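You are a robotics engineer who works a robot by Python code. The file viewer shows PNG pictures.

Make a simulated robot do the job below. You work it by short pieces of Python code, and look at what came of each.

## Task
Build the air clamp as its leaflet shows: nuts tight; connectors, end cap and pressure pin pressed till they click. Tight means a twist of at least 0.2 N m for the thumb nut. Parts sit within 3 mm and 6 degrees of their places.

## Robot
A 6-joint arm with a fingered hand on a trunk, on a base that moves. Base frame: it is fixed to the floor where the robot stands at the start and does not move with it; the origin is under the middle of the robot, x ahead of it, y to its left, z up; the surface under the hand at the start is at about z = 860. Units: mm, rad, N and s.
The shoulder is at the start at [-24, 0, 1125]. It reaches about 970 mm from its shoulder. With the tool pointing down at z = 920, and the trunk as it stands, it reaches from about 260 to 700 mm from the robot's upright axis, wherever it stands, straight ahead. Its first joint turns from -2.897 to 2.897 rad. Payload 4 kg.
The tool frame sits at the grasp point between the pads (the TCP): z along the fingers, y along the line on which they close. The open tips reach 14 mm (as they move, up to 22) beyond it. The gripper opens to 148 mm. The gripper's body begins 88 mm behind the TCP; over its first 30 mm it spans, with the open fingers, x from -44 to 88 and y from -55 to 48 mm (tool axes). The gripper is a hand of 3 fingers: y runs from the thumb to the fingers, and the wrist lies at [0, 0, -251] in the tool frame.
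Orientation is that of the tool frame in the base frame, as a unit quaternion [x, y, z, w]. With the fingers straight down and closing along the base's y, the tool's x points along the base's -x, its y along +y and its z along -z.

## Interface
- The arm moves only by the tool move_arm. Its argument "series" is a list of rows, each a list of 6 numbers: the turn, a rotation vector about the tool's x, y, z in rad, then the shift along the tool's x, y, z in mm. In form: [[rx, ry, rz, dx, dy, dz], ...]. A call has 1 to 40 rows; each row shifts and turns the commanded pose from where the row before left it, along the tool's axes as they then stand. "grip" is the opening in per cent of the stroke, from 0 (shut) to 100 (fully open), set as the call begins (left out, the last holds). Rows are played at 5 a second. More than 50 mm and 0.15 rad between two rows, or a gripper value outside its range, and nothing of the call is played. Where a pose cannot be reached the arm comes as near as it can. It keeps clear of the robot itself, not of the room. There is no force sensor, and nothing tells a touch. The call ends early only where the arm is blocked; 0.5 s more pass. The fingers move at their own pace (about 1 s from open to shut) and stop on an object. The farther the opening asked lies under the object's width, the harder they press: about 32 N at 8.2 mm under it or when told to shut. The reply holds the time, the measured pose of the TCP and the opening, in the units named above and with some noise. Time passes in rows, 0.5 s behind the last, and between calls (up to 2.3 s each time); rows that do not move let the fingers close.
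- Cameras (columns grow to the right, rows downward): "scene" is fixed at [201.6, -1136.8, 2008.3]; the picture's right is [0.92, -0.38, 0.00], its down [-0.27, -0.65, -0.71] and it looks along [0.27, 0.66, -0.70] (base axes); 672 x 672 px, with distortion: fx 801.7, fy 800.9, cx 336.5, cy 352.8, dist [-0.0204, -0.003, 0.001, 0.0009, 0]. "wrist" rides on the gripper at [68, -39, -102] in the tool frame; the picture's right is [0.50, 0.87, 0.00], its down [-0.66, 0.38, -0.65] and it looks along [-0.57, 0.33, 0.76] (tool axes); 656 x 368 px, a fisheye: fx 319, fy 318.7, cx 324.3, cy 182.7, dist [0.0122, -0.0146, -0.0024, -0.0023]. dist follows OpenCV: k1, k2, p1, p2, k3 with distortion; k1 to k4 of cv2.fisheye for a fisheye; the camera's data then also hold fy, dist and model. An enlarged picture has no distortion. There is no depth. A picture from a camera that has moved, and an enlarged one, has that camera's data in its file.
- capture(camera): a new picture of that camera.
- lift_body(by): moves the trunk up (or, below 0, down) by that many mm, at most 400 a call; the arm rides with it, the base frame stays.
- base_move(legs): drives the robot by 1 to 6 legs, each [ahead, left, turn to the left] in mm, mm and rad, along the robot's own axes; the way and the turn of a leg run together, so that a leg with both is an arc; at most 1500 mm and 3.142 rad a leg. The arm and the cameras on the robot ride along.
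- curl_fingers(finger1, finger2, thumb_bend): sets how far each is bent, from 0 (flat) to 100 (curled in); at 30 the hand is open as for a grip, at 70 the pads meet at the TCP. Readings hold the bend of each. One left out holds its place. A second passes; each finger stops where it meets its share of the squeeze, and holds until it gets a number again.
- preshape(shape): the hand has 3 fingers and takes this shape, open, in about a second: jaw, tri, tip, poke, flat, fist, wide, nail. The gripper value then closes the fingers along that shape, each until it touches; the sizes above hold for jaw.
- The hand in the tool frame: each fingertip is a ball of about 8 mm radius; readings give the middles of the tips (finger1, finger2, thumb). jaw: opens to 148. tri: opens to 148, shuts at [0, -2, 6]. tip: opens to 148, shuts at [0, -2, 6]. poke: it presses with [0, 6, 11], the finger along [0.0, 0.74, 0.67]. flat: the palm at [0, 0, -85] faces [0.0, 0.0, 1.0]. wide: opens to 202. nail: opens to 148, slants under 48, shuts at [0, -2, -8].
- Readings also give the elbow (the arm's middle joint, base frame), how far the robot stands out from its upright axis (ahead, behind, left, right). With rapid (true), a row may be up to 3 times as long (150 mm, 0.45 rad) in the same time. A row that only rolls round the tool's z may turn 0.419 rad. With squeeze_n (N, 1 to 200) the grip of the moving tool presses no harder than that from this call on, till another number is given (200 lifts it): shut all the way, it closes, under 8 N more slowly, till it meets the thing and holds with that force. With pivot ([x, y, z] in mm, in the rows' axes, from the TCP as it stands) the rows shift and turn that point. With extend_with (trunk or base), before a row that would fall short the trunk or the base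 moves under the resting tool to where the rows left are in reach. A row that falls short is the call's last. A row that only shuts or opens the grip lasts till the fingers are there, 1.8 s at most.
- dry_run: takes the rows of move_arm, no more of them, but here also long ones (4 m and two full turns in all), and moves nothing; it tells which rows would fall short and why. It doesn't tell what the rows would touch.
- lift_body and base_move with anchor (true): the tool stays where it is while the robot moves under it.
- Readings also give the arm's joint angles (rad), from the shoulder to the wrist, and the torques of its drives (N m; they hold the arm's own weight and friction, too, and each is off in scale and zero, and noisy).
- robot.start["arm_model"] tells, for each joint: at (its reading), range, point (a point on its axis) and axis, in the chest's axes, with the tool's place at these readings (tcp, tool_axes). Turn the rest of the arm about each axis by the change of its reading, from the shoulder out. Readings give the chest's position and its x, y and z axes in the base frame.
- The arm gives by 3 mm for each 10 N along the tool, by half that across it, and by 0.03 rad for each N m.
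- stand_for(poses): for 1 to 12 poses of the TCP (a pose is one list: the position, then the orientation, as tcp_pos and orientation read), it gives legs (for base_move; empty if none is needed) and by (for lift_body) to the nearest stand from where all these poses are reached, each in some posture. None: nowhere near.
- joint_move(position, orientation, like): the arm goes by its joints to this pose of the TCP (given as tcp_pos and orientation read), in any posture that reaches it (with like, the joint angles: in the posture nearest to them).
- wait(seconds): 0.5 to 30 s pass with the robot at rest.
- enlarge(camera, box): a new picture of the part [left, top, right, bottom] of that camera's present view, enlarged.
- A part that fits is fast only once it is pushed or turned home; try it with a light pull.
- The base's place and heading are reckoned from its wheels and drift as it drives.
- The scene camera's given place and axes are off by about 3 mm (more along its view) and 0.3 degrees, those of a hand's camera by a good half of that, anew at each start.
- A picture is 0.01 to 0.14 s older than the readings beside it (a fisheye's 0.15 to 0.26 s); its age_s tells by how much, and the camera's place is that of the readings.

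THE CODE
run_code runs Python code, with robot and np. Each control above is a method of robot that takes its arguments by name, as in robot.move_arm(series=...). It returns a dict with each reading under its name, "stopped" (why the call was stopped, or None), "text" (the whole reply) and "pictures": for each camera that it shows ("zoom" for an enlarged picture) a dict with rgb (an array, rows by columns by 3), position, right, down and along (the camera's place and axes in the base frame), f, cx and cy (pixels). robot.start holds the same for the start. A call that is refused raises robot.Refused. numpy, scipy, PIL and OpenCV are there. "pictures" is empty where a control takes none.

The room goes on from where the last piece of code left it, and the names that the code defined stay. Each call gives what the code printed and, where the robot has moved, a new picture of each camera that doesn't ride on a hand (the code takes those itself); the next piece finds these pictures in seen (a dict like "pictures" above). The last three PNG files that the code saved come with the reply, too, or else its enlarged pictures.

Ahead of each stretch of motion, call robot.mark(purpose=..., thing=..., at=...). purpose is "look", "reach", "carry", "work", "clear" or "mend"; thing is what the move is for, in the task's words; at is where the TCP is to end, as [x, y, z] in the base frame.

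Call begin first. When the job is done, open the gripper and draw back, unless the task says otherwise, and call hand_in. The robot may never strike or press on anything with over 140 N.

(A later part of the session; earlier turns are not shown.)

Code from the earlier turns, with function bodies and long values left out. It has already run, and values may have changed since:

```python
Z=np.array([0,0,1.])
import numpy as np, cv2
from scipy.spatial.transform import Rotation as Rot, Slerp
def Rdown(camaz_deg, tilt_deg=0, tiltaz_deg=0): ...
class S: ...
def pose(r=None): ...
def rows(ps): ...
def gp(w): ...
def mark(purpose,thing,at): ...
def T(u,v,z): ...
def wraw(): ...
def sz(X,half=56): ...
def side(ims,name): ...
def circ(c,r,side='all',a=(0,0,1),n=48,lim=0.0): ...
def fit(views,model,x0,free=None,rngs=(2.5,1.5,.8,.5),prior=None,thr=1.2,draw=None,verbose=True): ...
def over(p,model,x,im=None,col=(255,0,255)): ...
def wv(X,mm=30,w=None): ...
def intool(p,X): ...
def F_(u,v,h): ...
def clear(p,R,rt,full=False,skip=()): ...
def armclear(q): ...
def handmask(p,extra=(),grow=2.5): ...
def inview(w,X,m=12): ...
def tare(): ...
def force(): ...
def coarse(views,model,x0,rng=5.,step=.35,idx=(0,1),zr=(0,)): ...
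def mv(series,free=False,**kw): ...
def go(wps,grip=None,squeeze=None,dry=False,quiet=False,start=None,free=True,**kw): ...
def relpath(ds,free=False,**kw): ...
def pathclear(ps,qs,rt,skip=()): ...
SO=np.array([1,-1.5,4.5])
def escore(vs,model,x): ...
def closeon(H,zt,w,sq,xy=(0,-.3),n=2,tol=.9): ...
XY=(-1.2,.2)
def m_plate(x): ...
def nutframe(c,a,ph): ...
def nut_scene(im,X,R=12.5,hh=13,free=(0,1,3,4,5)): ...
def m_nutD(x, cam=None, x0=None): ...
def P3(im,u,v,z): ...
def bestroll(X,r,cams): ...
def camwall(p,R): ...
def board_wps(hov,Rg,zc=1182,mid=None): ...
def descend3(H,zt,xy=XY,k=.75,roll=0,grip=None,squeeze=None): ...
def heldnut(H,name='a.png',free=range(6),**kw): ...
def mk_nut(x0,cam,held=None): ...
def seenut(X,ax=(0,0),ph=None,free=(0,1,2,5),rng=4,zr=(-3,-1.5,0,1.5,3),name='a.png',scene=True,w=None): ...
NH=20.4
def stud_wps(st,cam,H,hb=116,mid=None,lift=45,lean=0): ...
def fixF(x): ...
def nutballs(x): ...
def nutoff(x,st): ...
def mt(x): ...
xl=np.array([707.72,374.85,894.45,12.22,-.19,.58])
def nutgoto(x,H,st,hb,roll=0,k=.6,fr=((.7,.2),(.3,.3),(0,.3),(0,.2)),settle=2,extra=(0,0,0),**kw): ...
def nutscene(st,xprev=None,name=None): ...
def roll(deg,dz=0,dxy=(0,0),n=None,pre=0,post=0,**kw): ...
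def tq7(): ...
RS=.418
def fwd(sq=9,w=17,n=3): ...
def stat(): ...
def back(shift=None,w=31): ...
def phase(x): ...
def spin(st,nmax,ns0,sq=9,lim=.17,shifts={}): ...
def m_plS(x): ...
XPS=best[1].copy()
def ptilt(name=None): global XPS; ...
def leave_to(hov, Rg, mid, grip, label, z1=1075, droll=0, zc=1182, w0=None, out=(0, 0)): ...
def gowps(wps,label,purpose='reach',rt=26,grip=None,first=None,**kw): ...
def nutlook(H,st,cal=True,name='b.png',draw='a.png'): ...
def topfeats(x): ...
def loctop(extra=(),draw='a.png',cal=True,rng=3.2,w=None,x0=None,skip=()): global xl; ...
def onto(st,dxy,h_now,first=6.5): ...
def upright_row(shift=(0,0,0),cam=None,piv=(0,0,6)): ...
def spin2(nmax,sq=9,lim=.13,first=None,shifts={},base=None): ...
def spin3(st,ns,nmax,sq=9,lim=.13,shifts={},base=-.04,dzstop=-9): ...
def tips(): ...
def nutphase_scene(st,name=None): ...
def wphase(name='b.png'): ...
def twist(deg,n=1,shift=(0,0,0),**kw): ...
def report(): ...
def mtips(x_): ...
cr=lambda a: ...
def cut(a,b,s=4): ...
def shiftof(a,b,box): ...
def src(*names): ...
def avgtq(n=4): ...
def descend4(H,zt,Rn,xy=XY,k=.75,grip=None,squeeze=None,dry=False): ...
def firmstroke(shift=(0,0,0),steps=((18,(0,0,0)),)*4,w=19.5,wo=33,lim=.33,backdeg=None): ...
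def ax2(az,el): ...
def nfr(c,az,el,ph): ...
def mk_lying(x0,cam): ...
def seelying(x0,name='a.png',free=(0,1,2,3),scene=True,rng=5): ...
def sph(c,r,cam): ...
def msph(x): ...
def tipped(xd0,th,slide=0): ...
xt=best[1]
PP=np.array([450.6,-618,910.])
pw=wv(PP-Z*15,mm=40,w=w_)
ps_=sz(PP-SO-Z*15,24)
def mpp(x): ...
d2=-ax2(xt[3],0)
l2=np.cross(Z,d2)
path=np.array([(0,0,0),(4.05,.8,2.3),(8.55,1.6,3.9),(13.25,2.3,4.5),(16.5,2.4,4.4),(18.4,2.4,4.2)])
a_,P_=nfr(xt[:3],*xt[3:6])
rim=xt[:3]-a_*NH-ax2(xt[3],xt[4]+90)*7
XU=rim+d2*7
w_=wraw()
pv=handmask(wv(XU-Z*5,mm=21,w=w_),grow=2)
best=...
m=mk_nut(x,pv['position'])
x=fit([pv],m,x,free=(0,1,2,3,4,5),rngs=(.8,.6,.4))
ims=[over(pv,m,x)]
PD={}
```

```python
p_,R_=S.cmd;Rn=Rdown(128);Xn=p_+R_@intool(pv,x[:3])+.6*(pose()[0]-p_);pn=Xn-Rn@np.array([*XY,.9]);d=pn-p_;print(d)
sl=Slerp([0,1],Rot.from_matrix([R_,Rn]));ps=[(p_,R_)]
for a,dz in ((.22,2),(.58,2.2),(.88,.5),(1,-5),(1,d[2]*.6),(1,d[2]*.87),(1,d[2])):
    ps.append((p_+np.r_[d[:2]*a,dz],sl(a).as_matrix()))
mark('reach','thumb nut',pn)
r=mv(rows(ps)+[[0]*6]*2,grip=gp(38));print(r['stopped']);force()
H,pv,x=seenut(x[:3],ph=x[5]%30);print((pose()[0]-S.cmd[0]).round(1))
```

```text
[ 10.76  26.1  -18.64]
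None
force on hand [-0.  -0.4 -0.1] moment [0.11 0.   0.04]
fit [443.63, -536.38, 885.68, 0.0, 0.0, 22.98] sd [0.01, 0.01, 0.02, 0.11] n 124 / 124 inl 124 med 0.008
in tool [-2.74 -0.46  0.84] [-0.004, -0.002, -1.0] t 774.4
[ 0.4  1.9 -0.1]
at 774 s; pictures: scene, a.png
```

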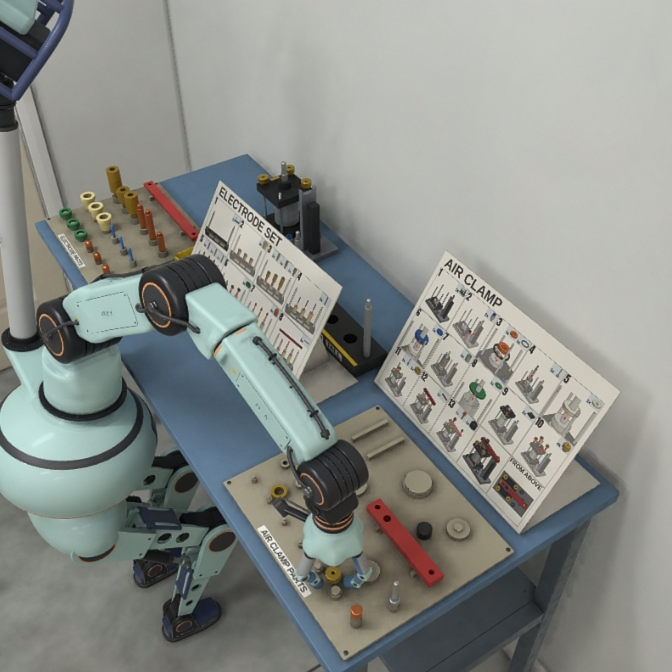

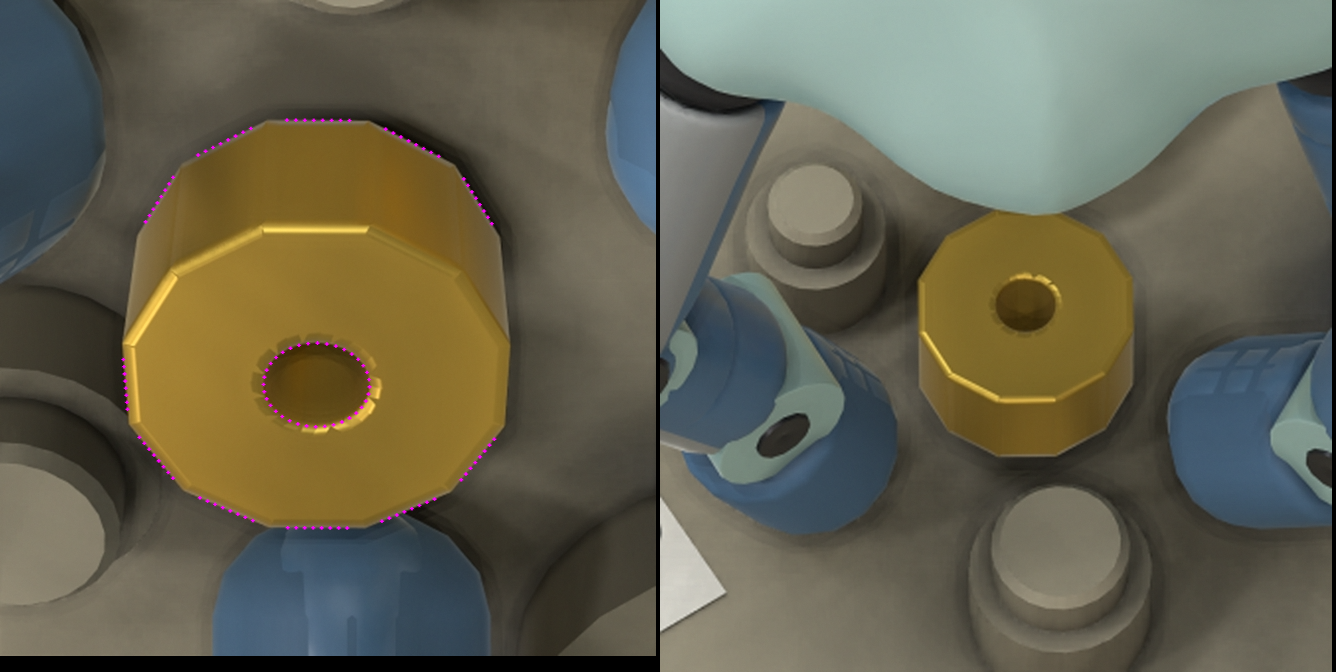

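```python
closeon(H,0.6,18,8,xy=(-1.3,.7))
H,pv,x=heldnut(H)
wps=stud_wps('r3',203,H,hb=120,mid=T(420,-500,1085))
ps,qs=go(wps,dry=True,step=44,acc=14,blend=25);pathclear(ps,qs,18);print(min(armclear(q) for q in qs),len(ps))
for cam in (141,150,177,205,213,220):
    print(cam,clear(F_(-36,-36,114.5),Rdown(cam),23))
```

```text
tips [[16.1, 9.0, 5.3], [-15.3, 8.5, 5.6], [0.1, -19.4, 5.3]] centre [ 0.6 -0.9  5.4] r 18.5 w 23.5 [65.0, 65.0, 63.0]
fit [443.81, -535.73, 886.49, -6.1, -8.08, 22.93] sd [0.01, 0.01, 0.02, 0.93, 0.89, 0.12] n 116 / 116 inl 116 med 0.007
in tool [-0.58  0.33  0.21] [-0.01, -0.007, -1.0] t 775.5
ik err 0.0 margins [1.49, 1.26, 1.09, 2.66, 0.34, 1.6] end [-0.39, 0.38, 0.0, 1.24, -0.09, 1.34, -0.86] rows 28
every row is in reach
min clear (14.9, 'rod', 'f2') at row 28 of 28 | leaflet 58.0 at 18
58.0 29
141 4.766163433225687
150 7.877967893332794
177 11.264780248263683
205 7.548133111943944
213 4.726439862336635
220 -0.7522054701108871
at 775 s; pictures: scene, a.png
```

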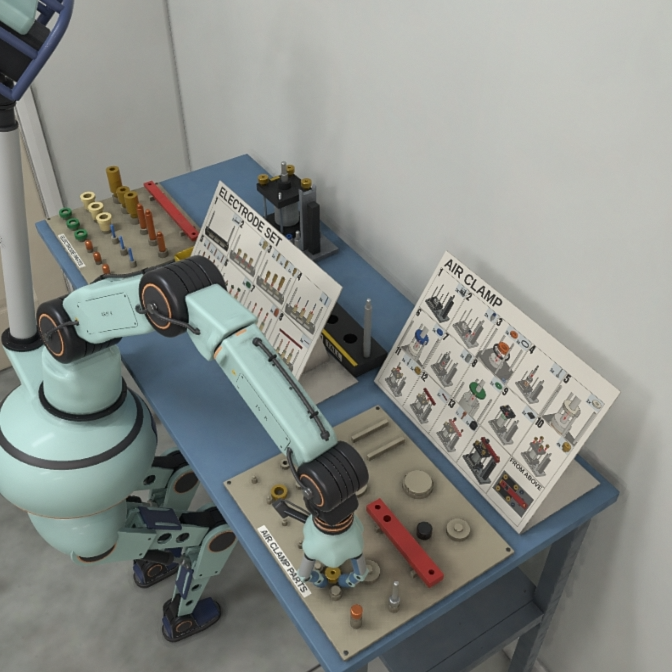

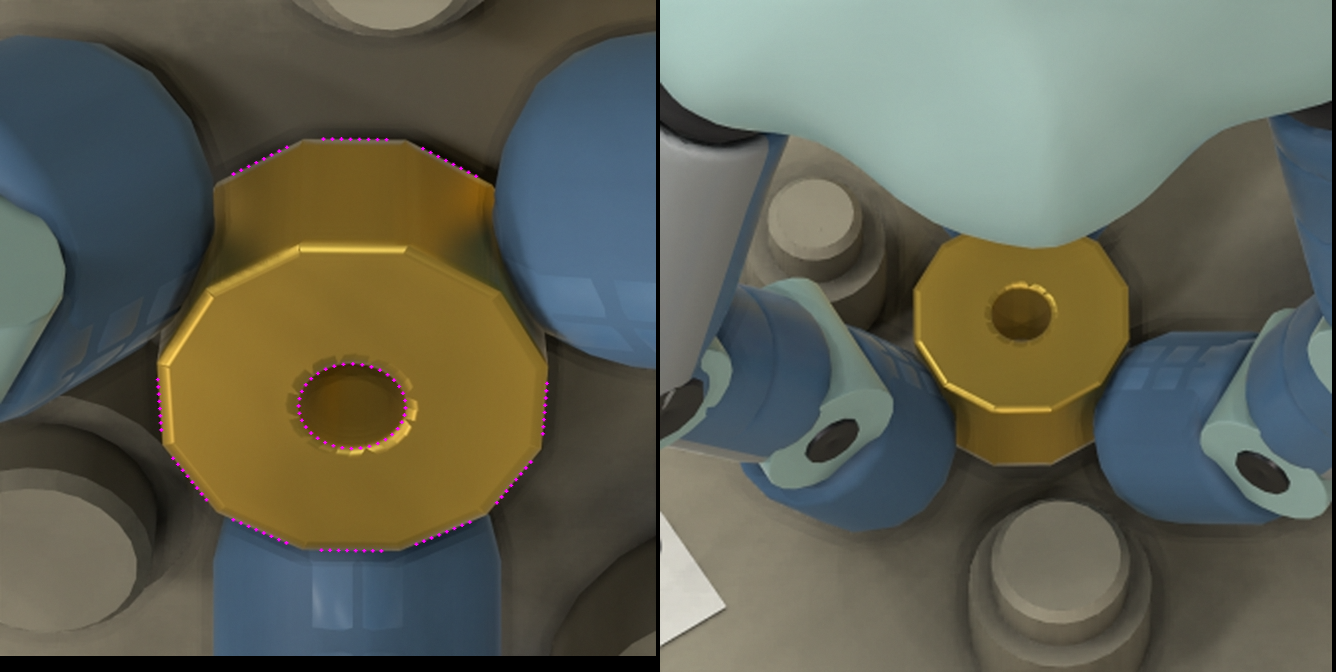

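```python
gowps(wps,'thumb nut','carry',rt=18,step=44,acc=14,blend=25)
H,x=nutlook(H,'r3');print(xl.round(2),(pose()[0]-S.cmd[0]).round(1))
```

```text
ik err 0.0 margins [1.49, 1.26, 1.09, 2.66, 0.34, 1.6] end [-0.39, 0.38, 0.0, 1.24, -0.09, 1.34, -0.86] rows 28
every row is in reach
min clear (14.9, 'rod', 'f2') at row 28 of 28 | leaflet 58.0 at 18
at [ 679.1  333.8 1035. ] err [0.8 2.2 0.9] rot err [4.0, 4.0, 1.0] cmd err [0.  0.2 0.1] w 22.1 t 781.5
fit [679.48, 333.79, 1035.43, 2.69, -13.46, 8.51] sd [0.01, 0.01, 0.02, 0.92, 1.0, 0.12] n 116 / 116 inl 116 med 0.012
in tool [-0.43  0.44 -0.03] [-0.012, -0.016, -1.0] t 782.0
fit [706.69, 378.41, 893.78, 12.2, 0.0, 0.0, -0.8, 0.27, 0.3, 0.02, 8.48, 2.07] sd [0.02, 0.02, 0.06, 0.02, 0.03, 0.02, 0.08, 0.02, 1.14, 0.61] n 176 / 392 inl 166 med 0.018
[('r1', 15), ('r1lo', 26), ('r2', 1), ('r3', 61), ('r3lo', 31), ('r4', 9), ('boss', 23)]
nut bottom h 121.25 off stud [ 0.32 -1.56] top off [ 0.37 -1.83] tilt [  3. -13.] phase 8.5
[706.69 378.41 893.78  12.2    0.     0.  ] [0.6 1.6 1.2]
at 782 s; pictures: scene, b.png, a.png
```

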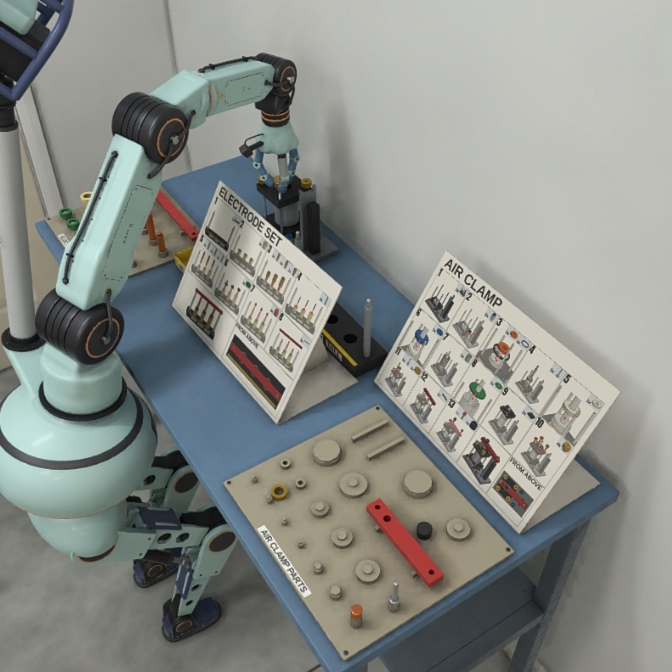

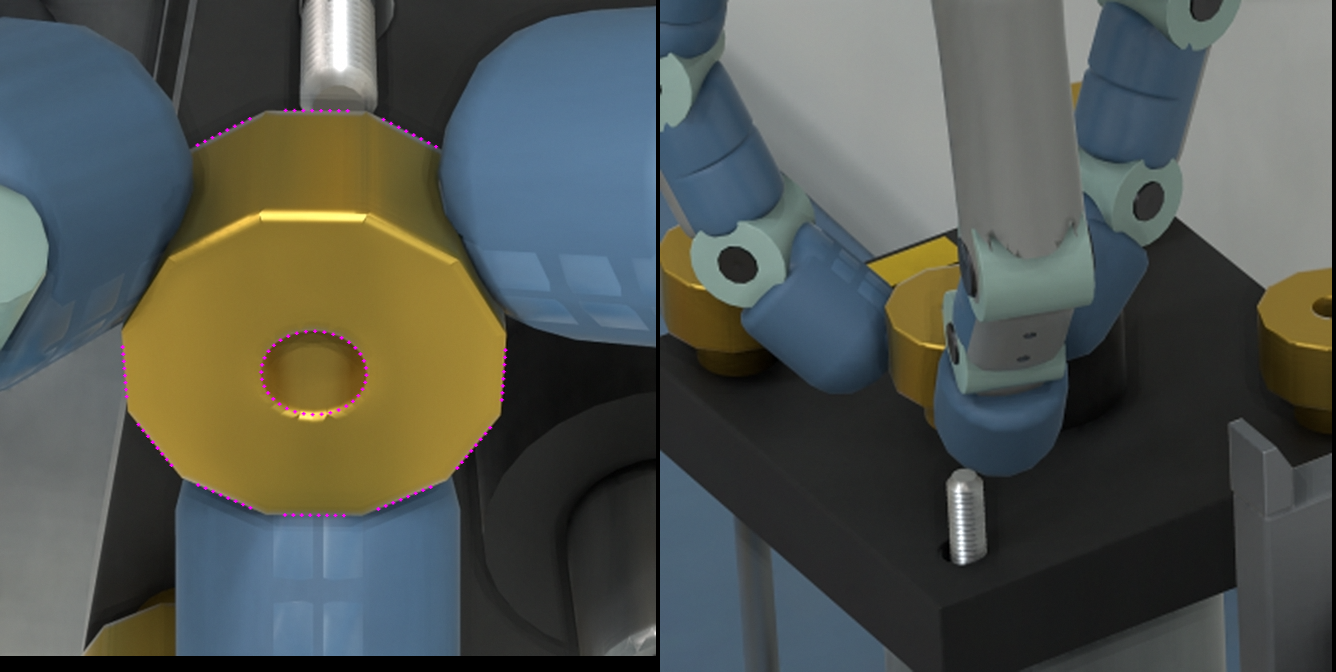

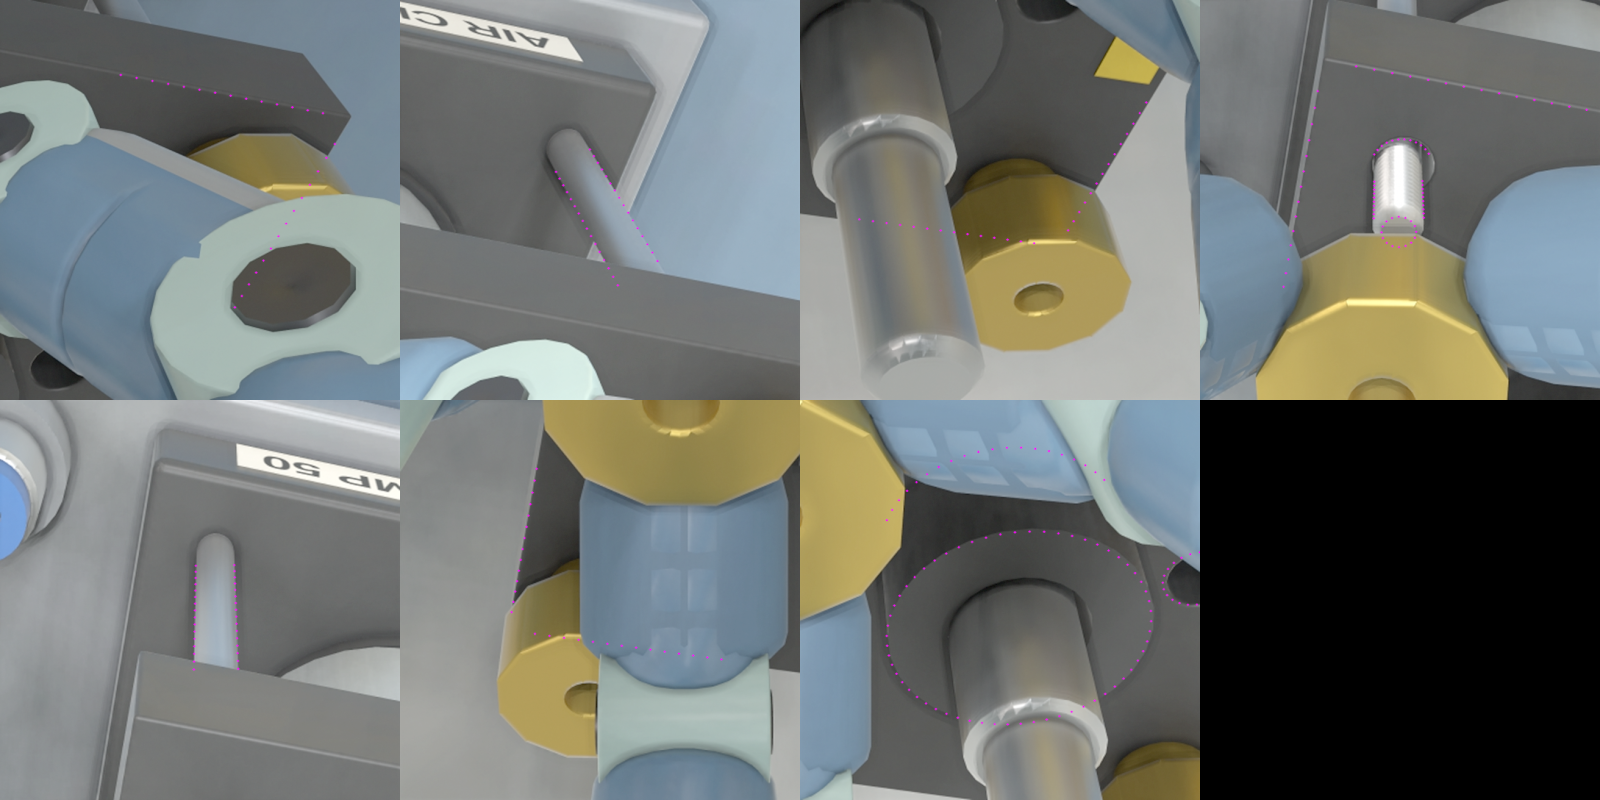

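```python
mark('carry','thumb nut',S.cmd[0]-Z*11)
nutgoto(x,H,'r3',110.6,roll=9,k=.3)
H,x=nutlook(H,'r3',draw=None);print(xl.round(2))
```

```text
at [677.6, 335.2, 1024.3] t 783.3 err [-0.6  1.2  0.4] cam -148.0
fit [677.94, 335.64, 1024.46, 2.88, 2.69, 17.55] sd [0.01, 0.01, 0.02, 0.93, 1.01, 0.13] n 108 / 108 inl 105 med 0.010
in tool [-0.36  0.42 -0.17] [-0.012, -0.016, -1.0] t 783.3
fit [706.84, 377.76, 893.0, 12.19, 0.0, 0.0, -1.03, 0.29, 0.76, 0.09, -1.88, 5.17] sd [0.03, 0.04, 0.15, 0.03, 0.05, 0.04, 0.14, 0.03, 1.55, 0.6] n 157 / 392 inl 150 med 0.028
[('r1lo', 25), ('r2', 9), ('r3', 32), ('r3lo', 31), ('r4', 10), ('boss', 40)]
nut bottom h 111.06 off stud [-1.37  0.61] top off [-1.32  0.67] tilt [3. 3.] phase 17.5
[706.84 377.76 893.    12.19   0.     0.  ]
at 783 s; pictures: scene, b.png
```

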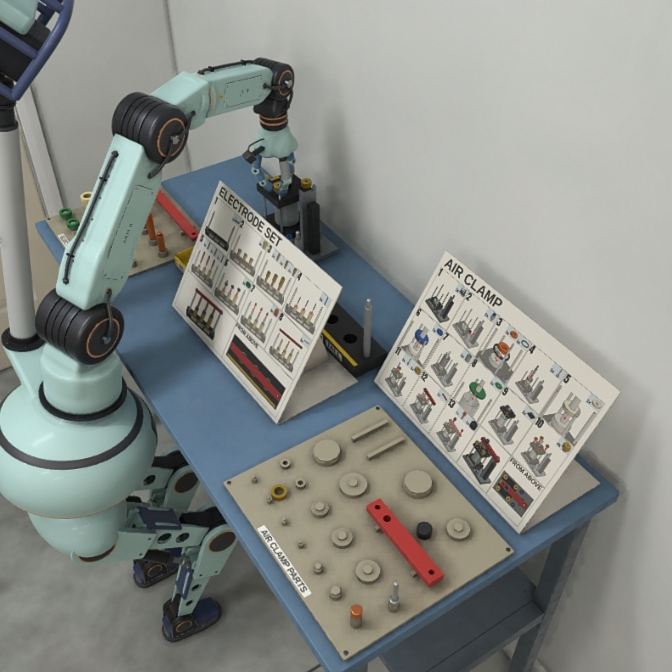

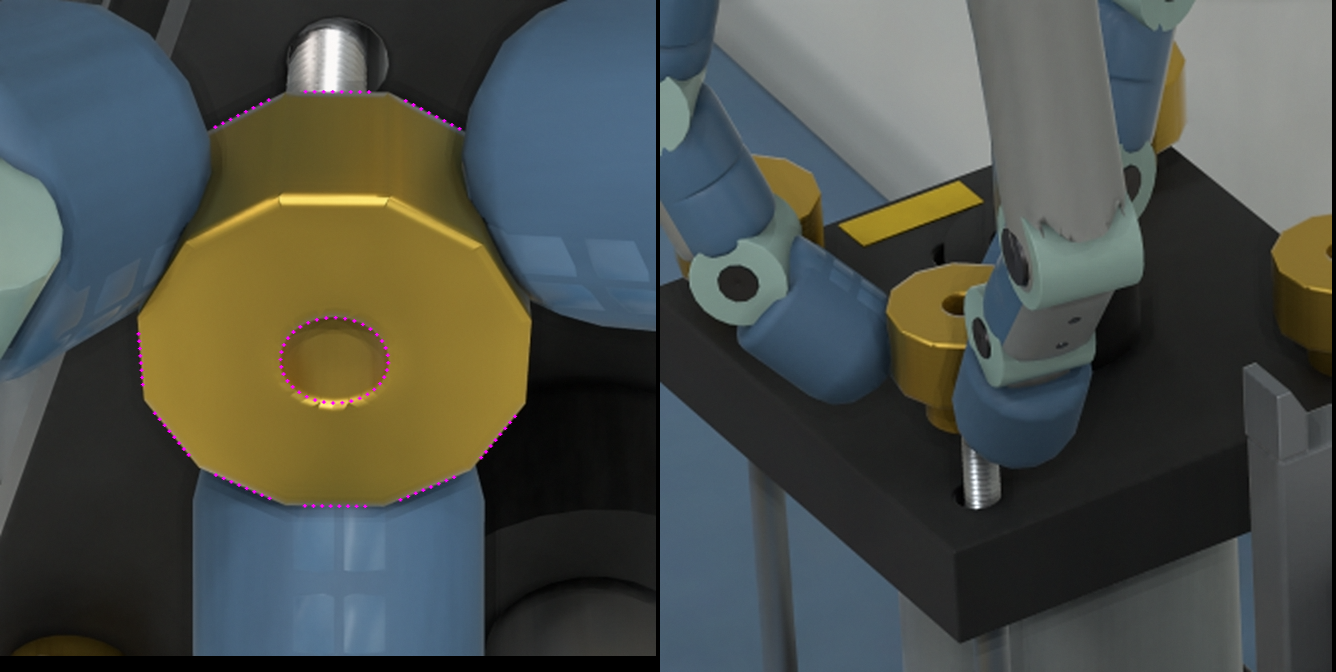

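```python
tare();ok=onto('r3',(1.0,-.9),111.0);print(ok)
H,x=nutlook(H,'r3',draw=None)
```

```text
at [678.3, 334.8, 1018.2] w 22.1 t 784.7
force on hand [-0.6  0.2  0.4] moment [-0.03 -0.12 -0.01]
at [678.2, 333.0, 1011.3] w 23.1 t 785.9
force on hand [ 0.4 -0.7  3.3] moment [-0.04 -0.07 -0.03]
[-1.  -0.1  1.8]
True
fit [678.75, 333.22, 1011.87, 0.87, -0.98, 17.13] sd [0.01, 0.01, 0.02, 0.9, 1.0, 0.12] n 108 / 108 inl 107 med 0.007
in tool [-0.57  0.19 -0.57] [-0.01, -0.018, -1.0] t 785.9
fit [706.62, 376.39, 893.23, 12.19, 0.0, 0.0, -1.12, 0.15, 0.76, -0.01, -2.51, 3.7] sd [0.02, 0.03, 0.11, 0.02, 0.04, 0.03, 0.11, 0.03, 1.12, 0.48] n 146 / 392 inl 140 med 0.022
[('r1lo', 18), ('r2', 10), ('r3', 9), ('r3lo', 32), ('r4', 12), ('boss', 55)]
nut bottom h 98.24 off stud [-0.3  -0.37] top off [-0.28 -0.39] tilt [ 1. -1.] phase 17.1
at 786 s; pictures: scene, b.png
```

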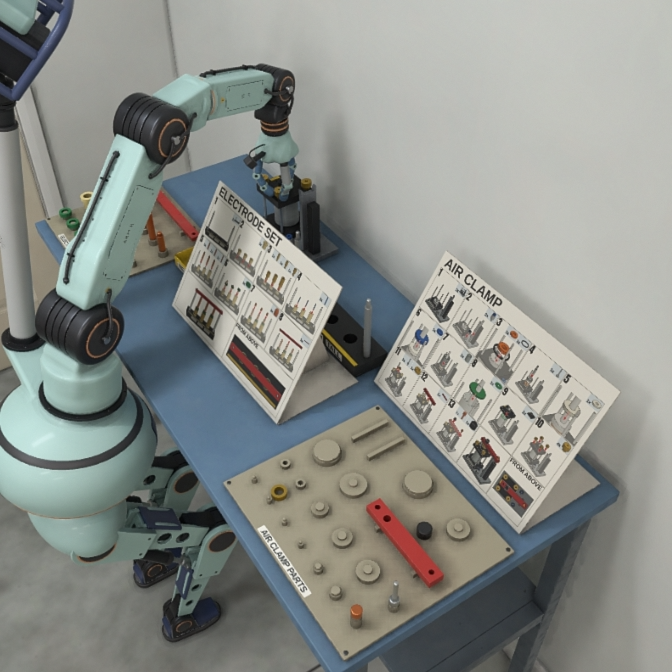

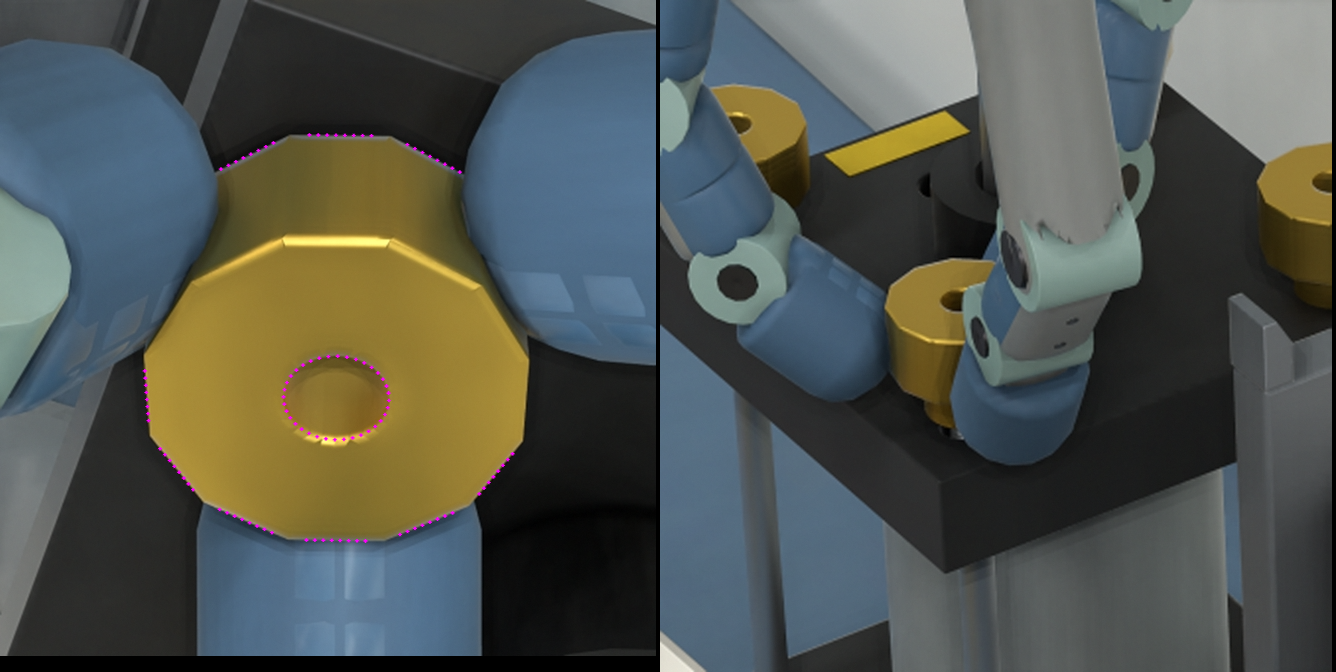

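```python
mark('work','thumb nut',S.cmd[0]-Z*3)
r=mv([[0,0,RS,0,0,0]]*3);stat()
ns,_=nutscene('r3',name='c.png');print(ns)
spin2(2,first=upright_row((0,0,0)))
print((nutscene('r3',ns,name='a.png')[0]-ns).round(2));report()
```

```text
t 786.9 cam 140.0 lag -0.1 tq7 0.01 w 23.6 err [-1.1 -0.4  1.4] force on hand [ 0.8 -3.4  3.5] moment [-0.33 -0.09  0.01]
[ 671.63  329.85 1007.4 ]
0 back tq 0.01 t 791.4 cam 140.0 lag -0.1 tq7 -0.02 w 24.2 err [0.1 2.3 1.5] force on hand [ 1.6 -3.9 -2.5] moment [-0.04  0.01 -0.02]
1 back tq 0.07 t 795.2 cam 140.0 lag -0.1 tq7 -0.03 w 25.0 err [-1.3  0.8 -0.4] force on hand [ 1.  -1.6 -1.8] moment [-0.12 -0.16 -0.03]
[-0.01 -0.01 -0.32]
t 795.2 cam 140.0 twist -0.01 F tool [-1.8  0.4  1.8] phase 18.0 nut [-1.   0.2 -1.6] lead [ 1. -4.  0.] w 25.0
at 797 s; pictures: scene, c.png, a.png, b.png
```

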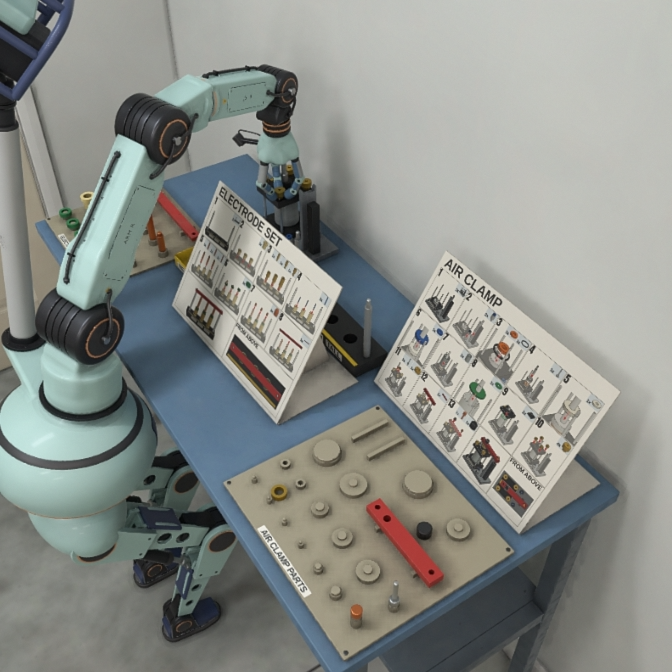

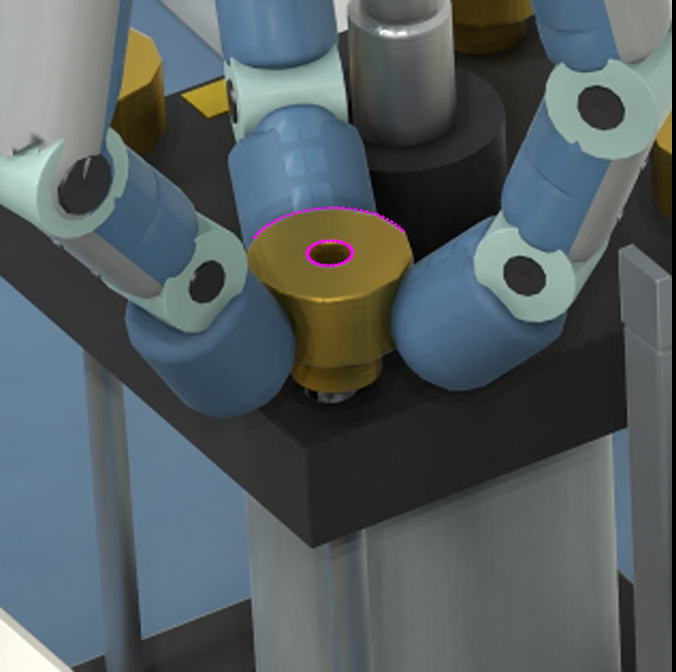

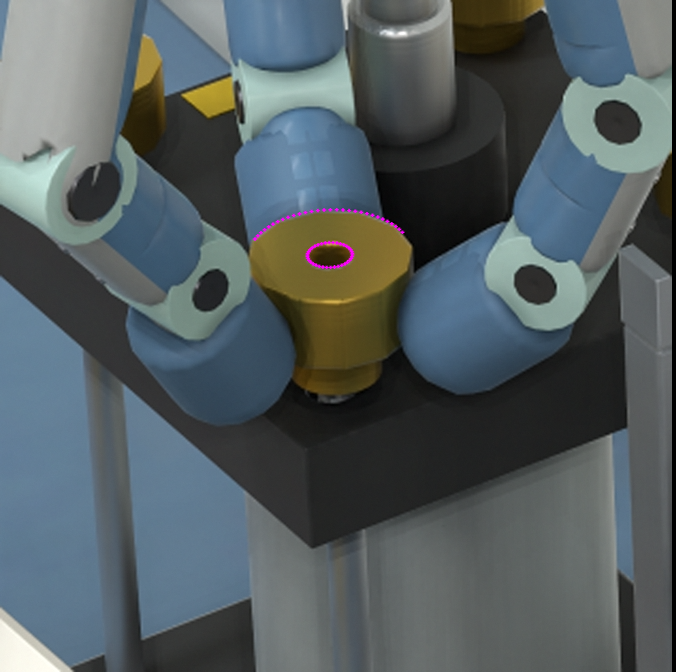

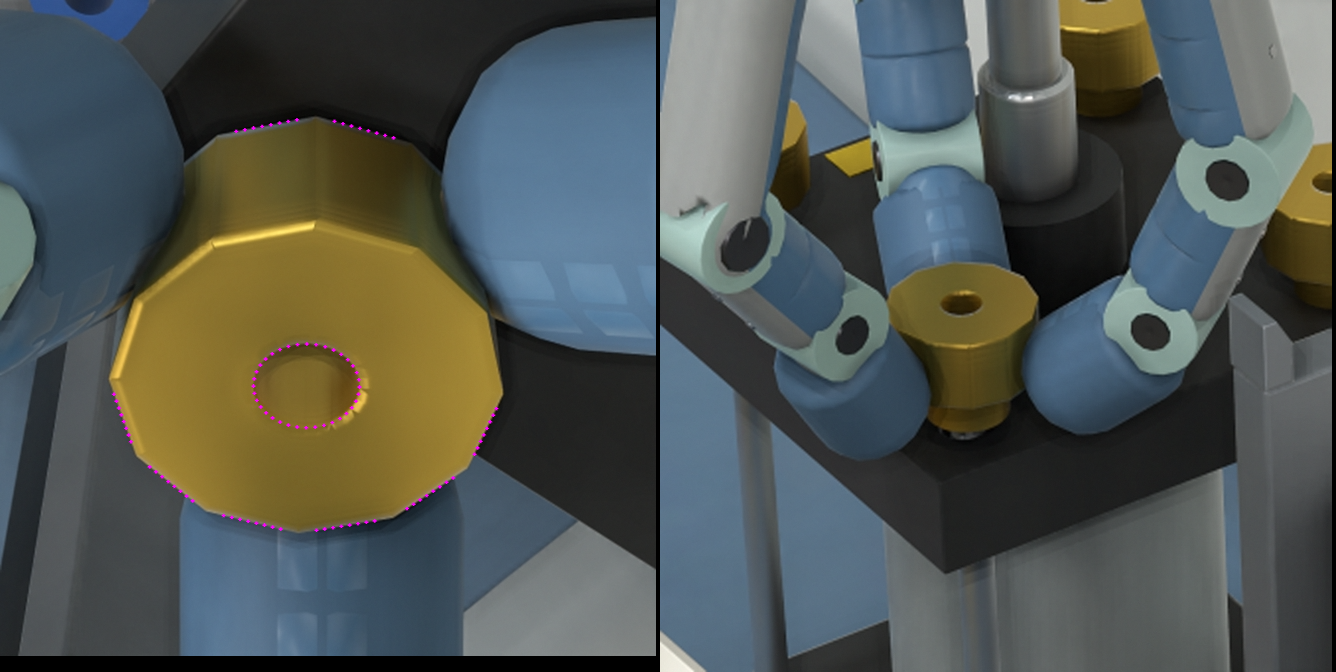

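```python
hit=spin3('r3',ns,16,shifts={0:(0,.5,0),8:(0,0,-.6),13:(0,0,-.6)},base=-.02,lim=.14,dzstop=-3.35);report()
```

```text
0 dz -0.59 back tq 0.04 t 800.2 cam 140.2 lag 0.1 tq7 0.02 w 22.1 err [-1.9  0.6  1.6] force on hand [ 0.6 -3.8 -2.2] moment [-0.26 -0.08  0.03]
1 dz -0.83 back tq 0.00 t 804.1 cam 140.2 lag 0.1 tq7 -0.03 w 21.9 err [-1.8  0.5  0.5] force on hand [ 1.  -4.  -2.2] moment [ 0.1  -0.13 -0.03]
2 dz -0.93 back tq -0.05 t 807.5 cam 140.0 lag -0.1 tq7 0.00 w 23.6 err [-1.1  1.   0.3] force on hand [-1.3 -3.2 -1.7] moment [-0.15 -0.21  0.  ]
3 dz -1.26 back tq -0.04 t 811.0 cam 140.4 lag 0.2 tq7 0.05 w 23.5 err [-0.7  1.2  1.3] force on hand [ 0.2 -3.2  1. ] moment [-0.23  0.01  0.05]
4 dz -1.41 back tq 0.00 t 814.4 cam 139.9 lag -0.3 tq7 0.03 w 24.7 err [-0.2 -0.5  1.2] force on hand [ 0.6 -4.6 -1. ] moment [-0.13 -0.16  0.04]
5 dz -1.58 back tq 0.00 t 817.7 cam 140.0 lag -0.1 tq7 -0.02 w 24.9 err [0.9 0.4 0.3] force on hand [-0.7 -1.5 -0.1] moment [-0.36 -0.2  -0.01]
6 dz -1.69 back tq 0.05 t 820.7 cam 140.0 lag -0.1 tq7 0.01 w 25.2 err [1.  0.7 0.8] force on hand [-1.9 -3.5 -2.6] moment [-0.01 -0.24  0.01]
7 dz -1.99 back tq -0.03 t 824.8 cam 140.0 lag -0.1 tq7 0.00 w 22.2 err [-0.9  1.5  0.7] force on hand [ 1.  -4.3  0.3] moment [ 0.05 -0.12  0.  ]
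8 dz -2.21 back tq 0.01 t 828.5 cam 139.8 lag -0.4 tq7 -0.02 w 23.8 err [-0.2  0.5  0.5] force on hand [-1.5 -3.  -2.1] moment [-0.08 -0.2  -0.02]
9 dz -2.37 back tq 0.01 t 832.0 cam 139.9 lag -0.3 tq7 -0.06 w 24.0 err [-0.6 -0.1  1.3] force on hand [ 1.2 -4.1  0.6] moment [-0.13 -0.08 -0.06]
10 dz -2.55 back tq -0.05 t 835.6 cam 140.0 lag -0.1 tq7 -0.02 w 23.7 err [ 0.1  0.6 -0.1] force on hand [ 0.8 -3.9 -1.5] moment [-0.25 -0.14 -0.01]
11 dz -2.75 back tq -0.03 t 839.4 cam 140.0 lag -0.1 tq7 0.09 w 24.0 err [-0.9  1.   1.5] force on hand [-0.6 -3.6 -0.2] moment [-0.13 -0.34  0.1 ]
12 dz -2.90 back tq -0.06 t 842.8 cam 140.2 lag 0.1 tq7 -0.01 w 23.9 err [-0.5  0.4  0.5] force on hand [ 2.  -1.7 -1.6] moment [-0.21  0.05 -0.01]
13 dz -3.09 back tq 0.01 t 846.5 cam 139.8 lag -0.4 tq7 0.00 w 25.0 err [-0.7  1.4 -0.1] force on hand [ 0.8 -3.7  0.4] moment [-0.12 -0.1   0.  ]
14 dz -3.33 back tq 0.01 t 850.0 cam 140.0 lag -0.1 tq7 0.03 w 25.2 err [-0.1  0.4  1.1] force on hand [-1.2 -2.5 -1.2] moment [-0.18 -0.2   0.04]
15 dz -3.54 back tq -0.02 t 853.5 cam 140.2 lag 0.1 tq7 0.02 w 24.4 err [0.6 1.9 1. ] force on hand [ 1.  -3.2  0.6] moment [-0.31  0.04  0.02]
t 853.5 cam 140.2 twist 0.04 F tool [-3.3 -0.2 -0.6] phase 29.4 nut [-1.1 -0.6  0.7] lead [6. 0. 0.] w 24.4
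at 855 s; pictures: scene, b.png
```

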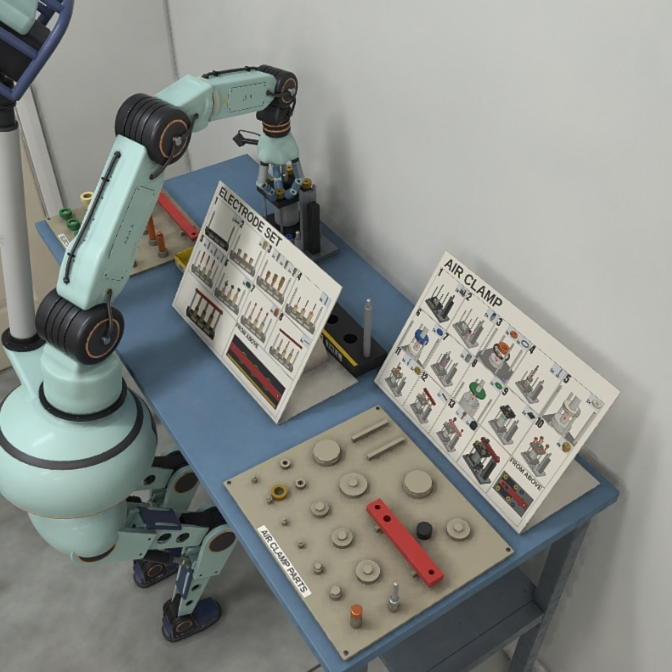

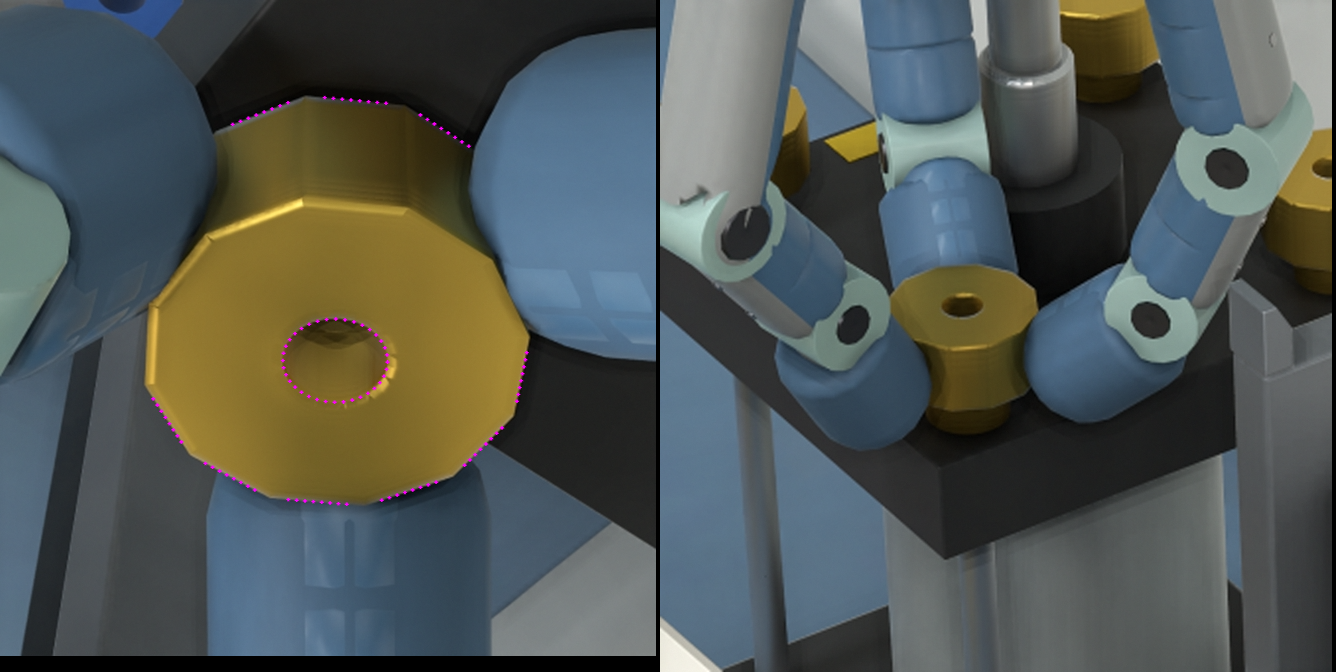

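```python
hit=firmstroke(shift=(0,0,-.6),steps=((18,(0,0,0)),)*3+((17.85,(0,0,0)),),lim=.3);print(hit,(nutscene('r3',ns)[0]-ns).round(2));ptilt()
```

```text
t 858.3 cam -148.0 twist -0.01 F tool [-0.6 -0.2  1.6] phase 29.2 nut [ 0.8 -1.  -1. ] lead [13. -4. -7.] w 25.8
t 859.1 cam -165.7 twist -0.02 F tool [-2.5 -0.2  1.6] phase 10.9 nut [ 0.5 -1.2 -0.9] lead [13. -4. -7.] w 25.5
t 859.7 cam 176.1 twist 0.07 F tool [-3.5 -0.4  2. ] phase 22.8 nut [ 0.6 -1.3 -1. ] lead [14. -4. -7.] w 25.5
t 860.3 cam 158.2 twist -0.01 F tool [-5.5  0.5  1.6] phase 5.0 nut [ 0.3 -1.2 -0.9] lead [13. -5. -6.] w 25.5
t 861.0 cam 140.0 twist 0.07 F tool [-5.5  1.8  1.8] phase 16.6 nut [ 0.3 -1.3 -1. ] lead [13. -5. -6.] w 25.5
False [-0.01 -0.01 -3.76]
plate tilt [-20.7  33.8] yaw 11.3 [698.35 372.92 998.47] score 120
at 861 s; pictures: scene, b.png
```

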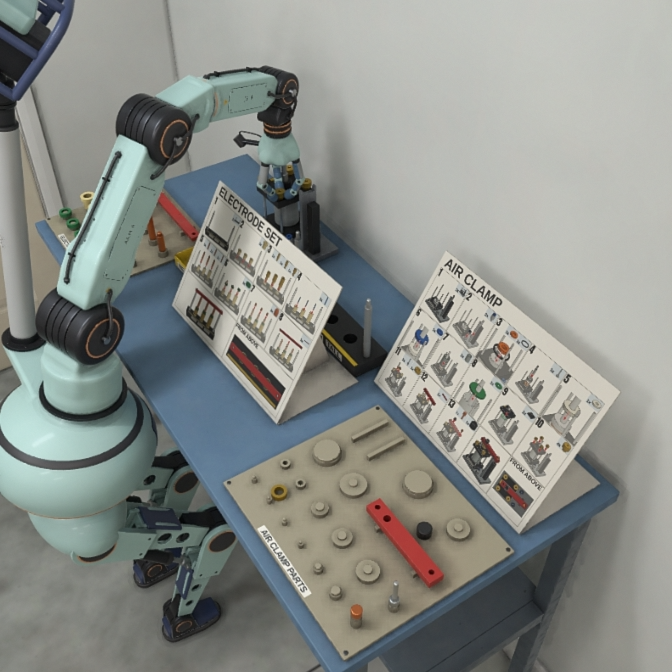

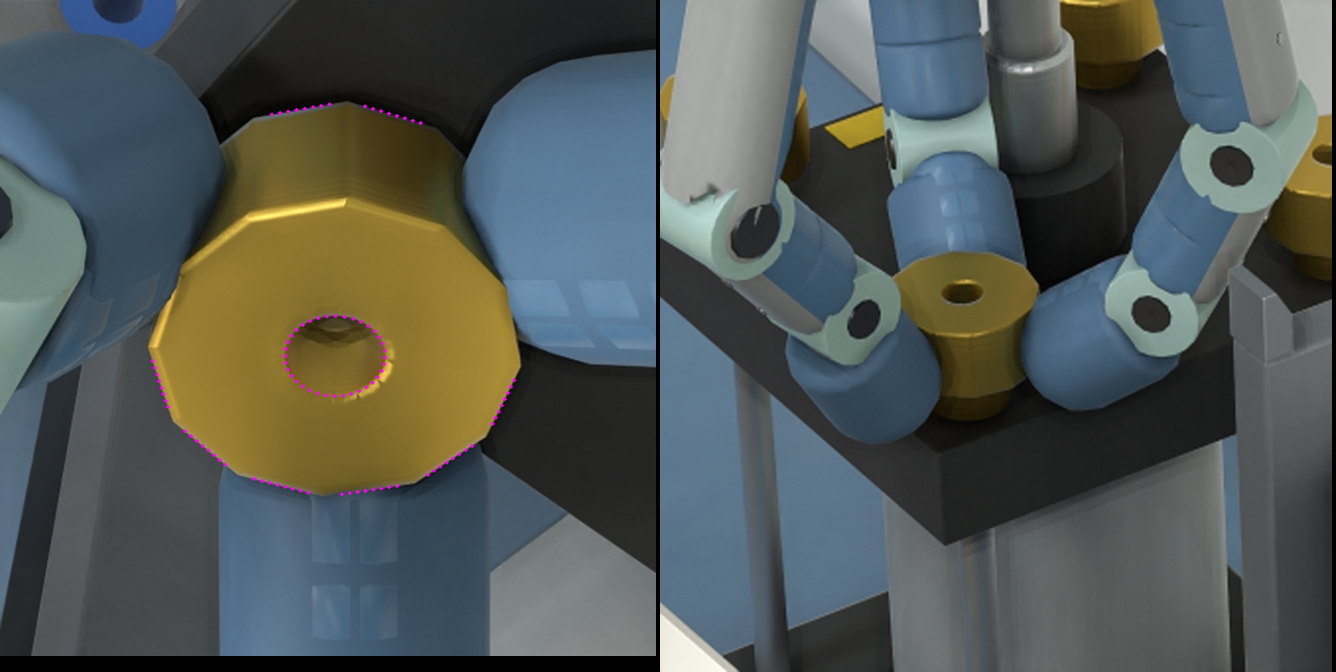

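```python
XPS[3:5]=[4,5];XPS[5]=12.6
hit=firmstroke(shift=(-1.6,-1.0,0.3),wo=38,steps=((14.4,(0,0,0)),)*4+((14.25,(0,0,0)),),lim=.36);print(hit,(nutscene('r3',ns)[0]-ns).round(2))
```

```text
t 864.4 cam -148.0 twist 0.03 F tool [0.7 0.4 0.9] phase 20.3 nut [-1.1 -0.2 -1.7] lead [ 4. -7. -1.] w 23.3
t 864.9 cam -162.5 twist 0.06 F tool [-3.   2.5  1.5] phase 7.6 nut [-1.2 -0.  -1.6] lead [ 4. -7. -1.] w 23.6
t 865.6 cam -176.8 twist 0.07 F tool [-0.1  2.4  0.6] phase 25.1 nut [-1.2 -0.1 -1.3] lead [-0. -7. -1.] w 23.7
t 866.5 cam 169.0 twist -0.01 F tool [-0.9  2.6  0.7] phase 8.9 nut [-1.4  0.3 -1.3] lead [ 1. -4. -0.] w 23.5
t 867.1 cam 154.7 twist 0.15 F tool [-2.2  1.2  1.8] phase 25.4 nut [-1.5  0.2 -1.5] lead [ 1. -5.  0.] w 23.5
t 867.7 cam 140.5 twist 0.07 F tool [-1.9  1.5  2.1] phase 11.8 nut [-1.6  0.2 -1.3] lead [ 1. -7.  0.] w 23.5
False [-0.01 -0.01 -3.86]
at 868 s; pictures: scene, b.png
```

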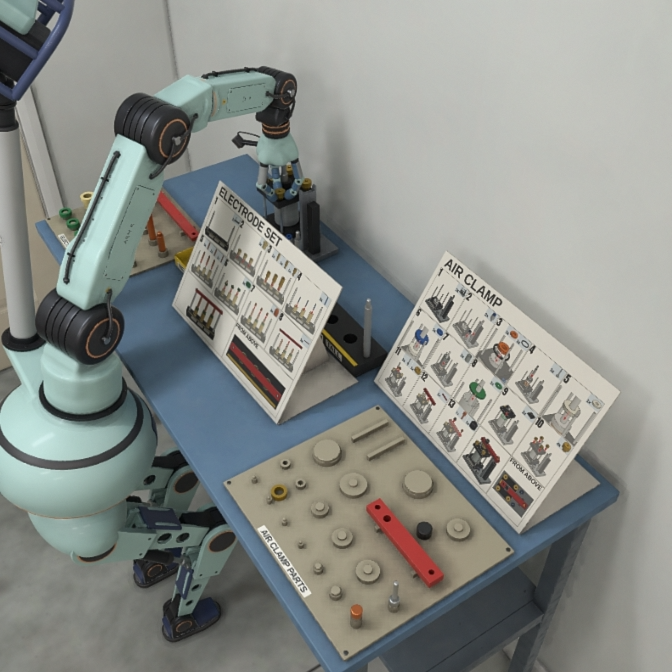

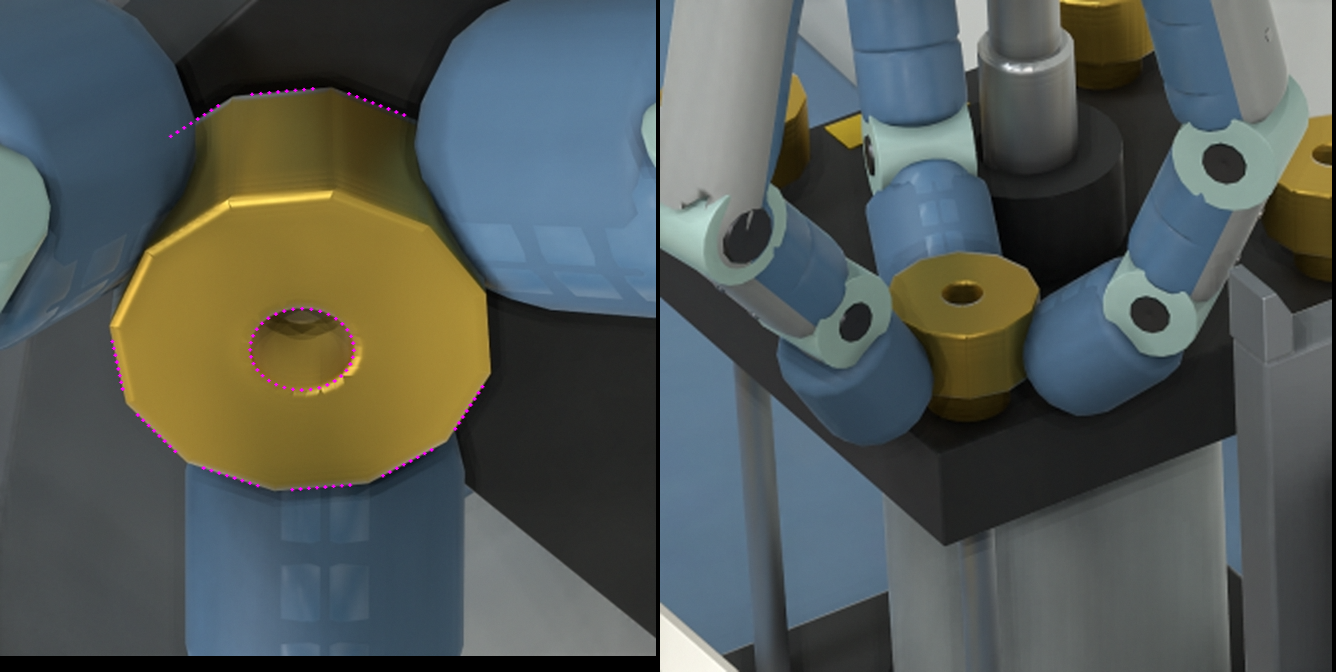

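```python
hit=firmstroke(shift=(-.2,-.3,1.0),wo=38,steps=((12,(0,.3,0)),(12,(.3,.4,0)),(12,(.3,.3,0)),(12,(0,0,0)),(12,(0,0,0)),(11.85,(0,0,0))),lim=.38);print(hit,(nutscene('r3',ns)[0]-ns).round(2))
```

```text
t 870.9 cam -147.9 twist -0.04 F tool [ 1.1 -0.2  3.3] phase 13.5 nut [-1.7  1.1  0.4] lead [-4.  1.  3.] w 24.0
t 871.8 cam -159.8 twist -0.02 F tool [ 0.  -0.3  5.1] phase 6.9 nut [-1.3  1.1  0.9] lead [-4.  1.  1.] w 24.0
t 872.9 cam -171.8 twist 0.12 F tool [-1.4 -3.7  3.4] phase 28.7 nut [-1.3  0.8  1. ] lead [-5.  0.  1.] w 23.2
t 873.5 cam 176.3 twist 0.17 F tool [-2.4 -3.   3.2] phase 15.2 nut [-1.8  0.5  0.9] lead [-2. -1.  5.] w 23.2
t 874.1 cam 164.2 twist 0.12 F tool [-2.9 -2.2  3. ] phase 3.6 nut [-1.9  0.6  1. ] lead [-4. -1.  5.] w 23.5
t 874.6 cam 152.4 twist 0.21 F tool [-3.5 -1.8  4.8] phase 22.4 nut [-2.2  0.6  0.8] lead [-4. -1.  6.] w 23.5
t 875.4 cam 140.5 twist 0.14 F tool [-0.2 -0.6  2.8] phase 14.6 nut [-2.7  1.4  1.4] lead [-8. -3.  5.] w 23.3
False [-0.01 -0.01 -3.97]
at 875 s; pictures: scene, b.png
```

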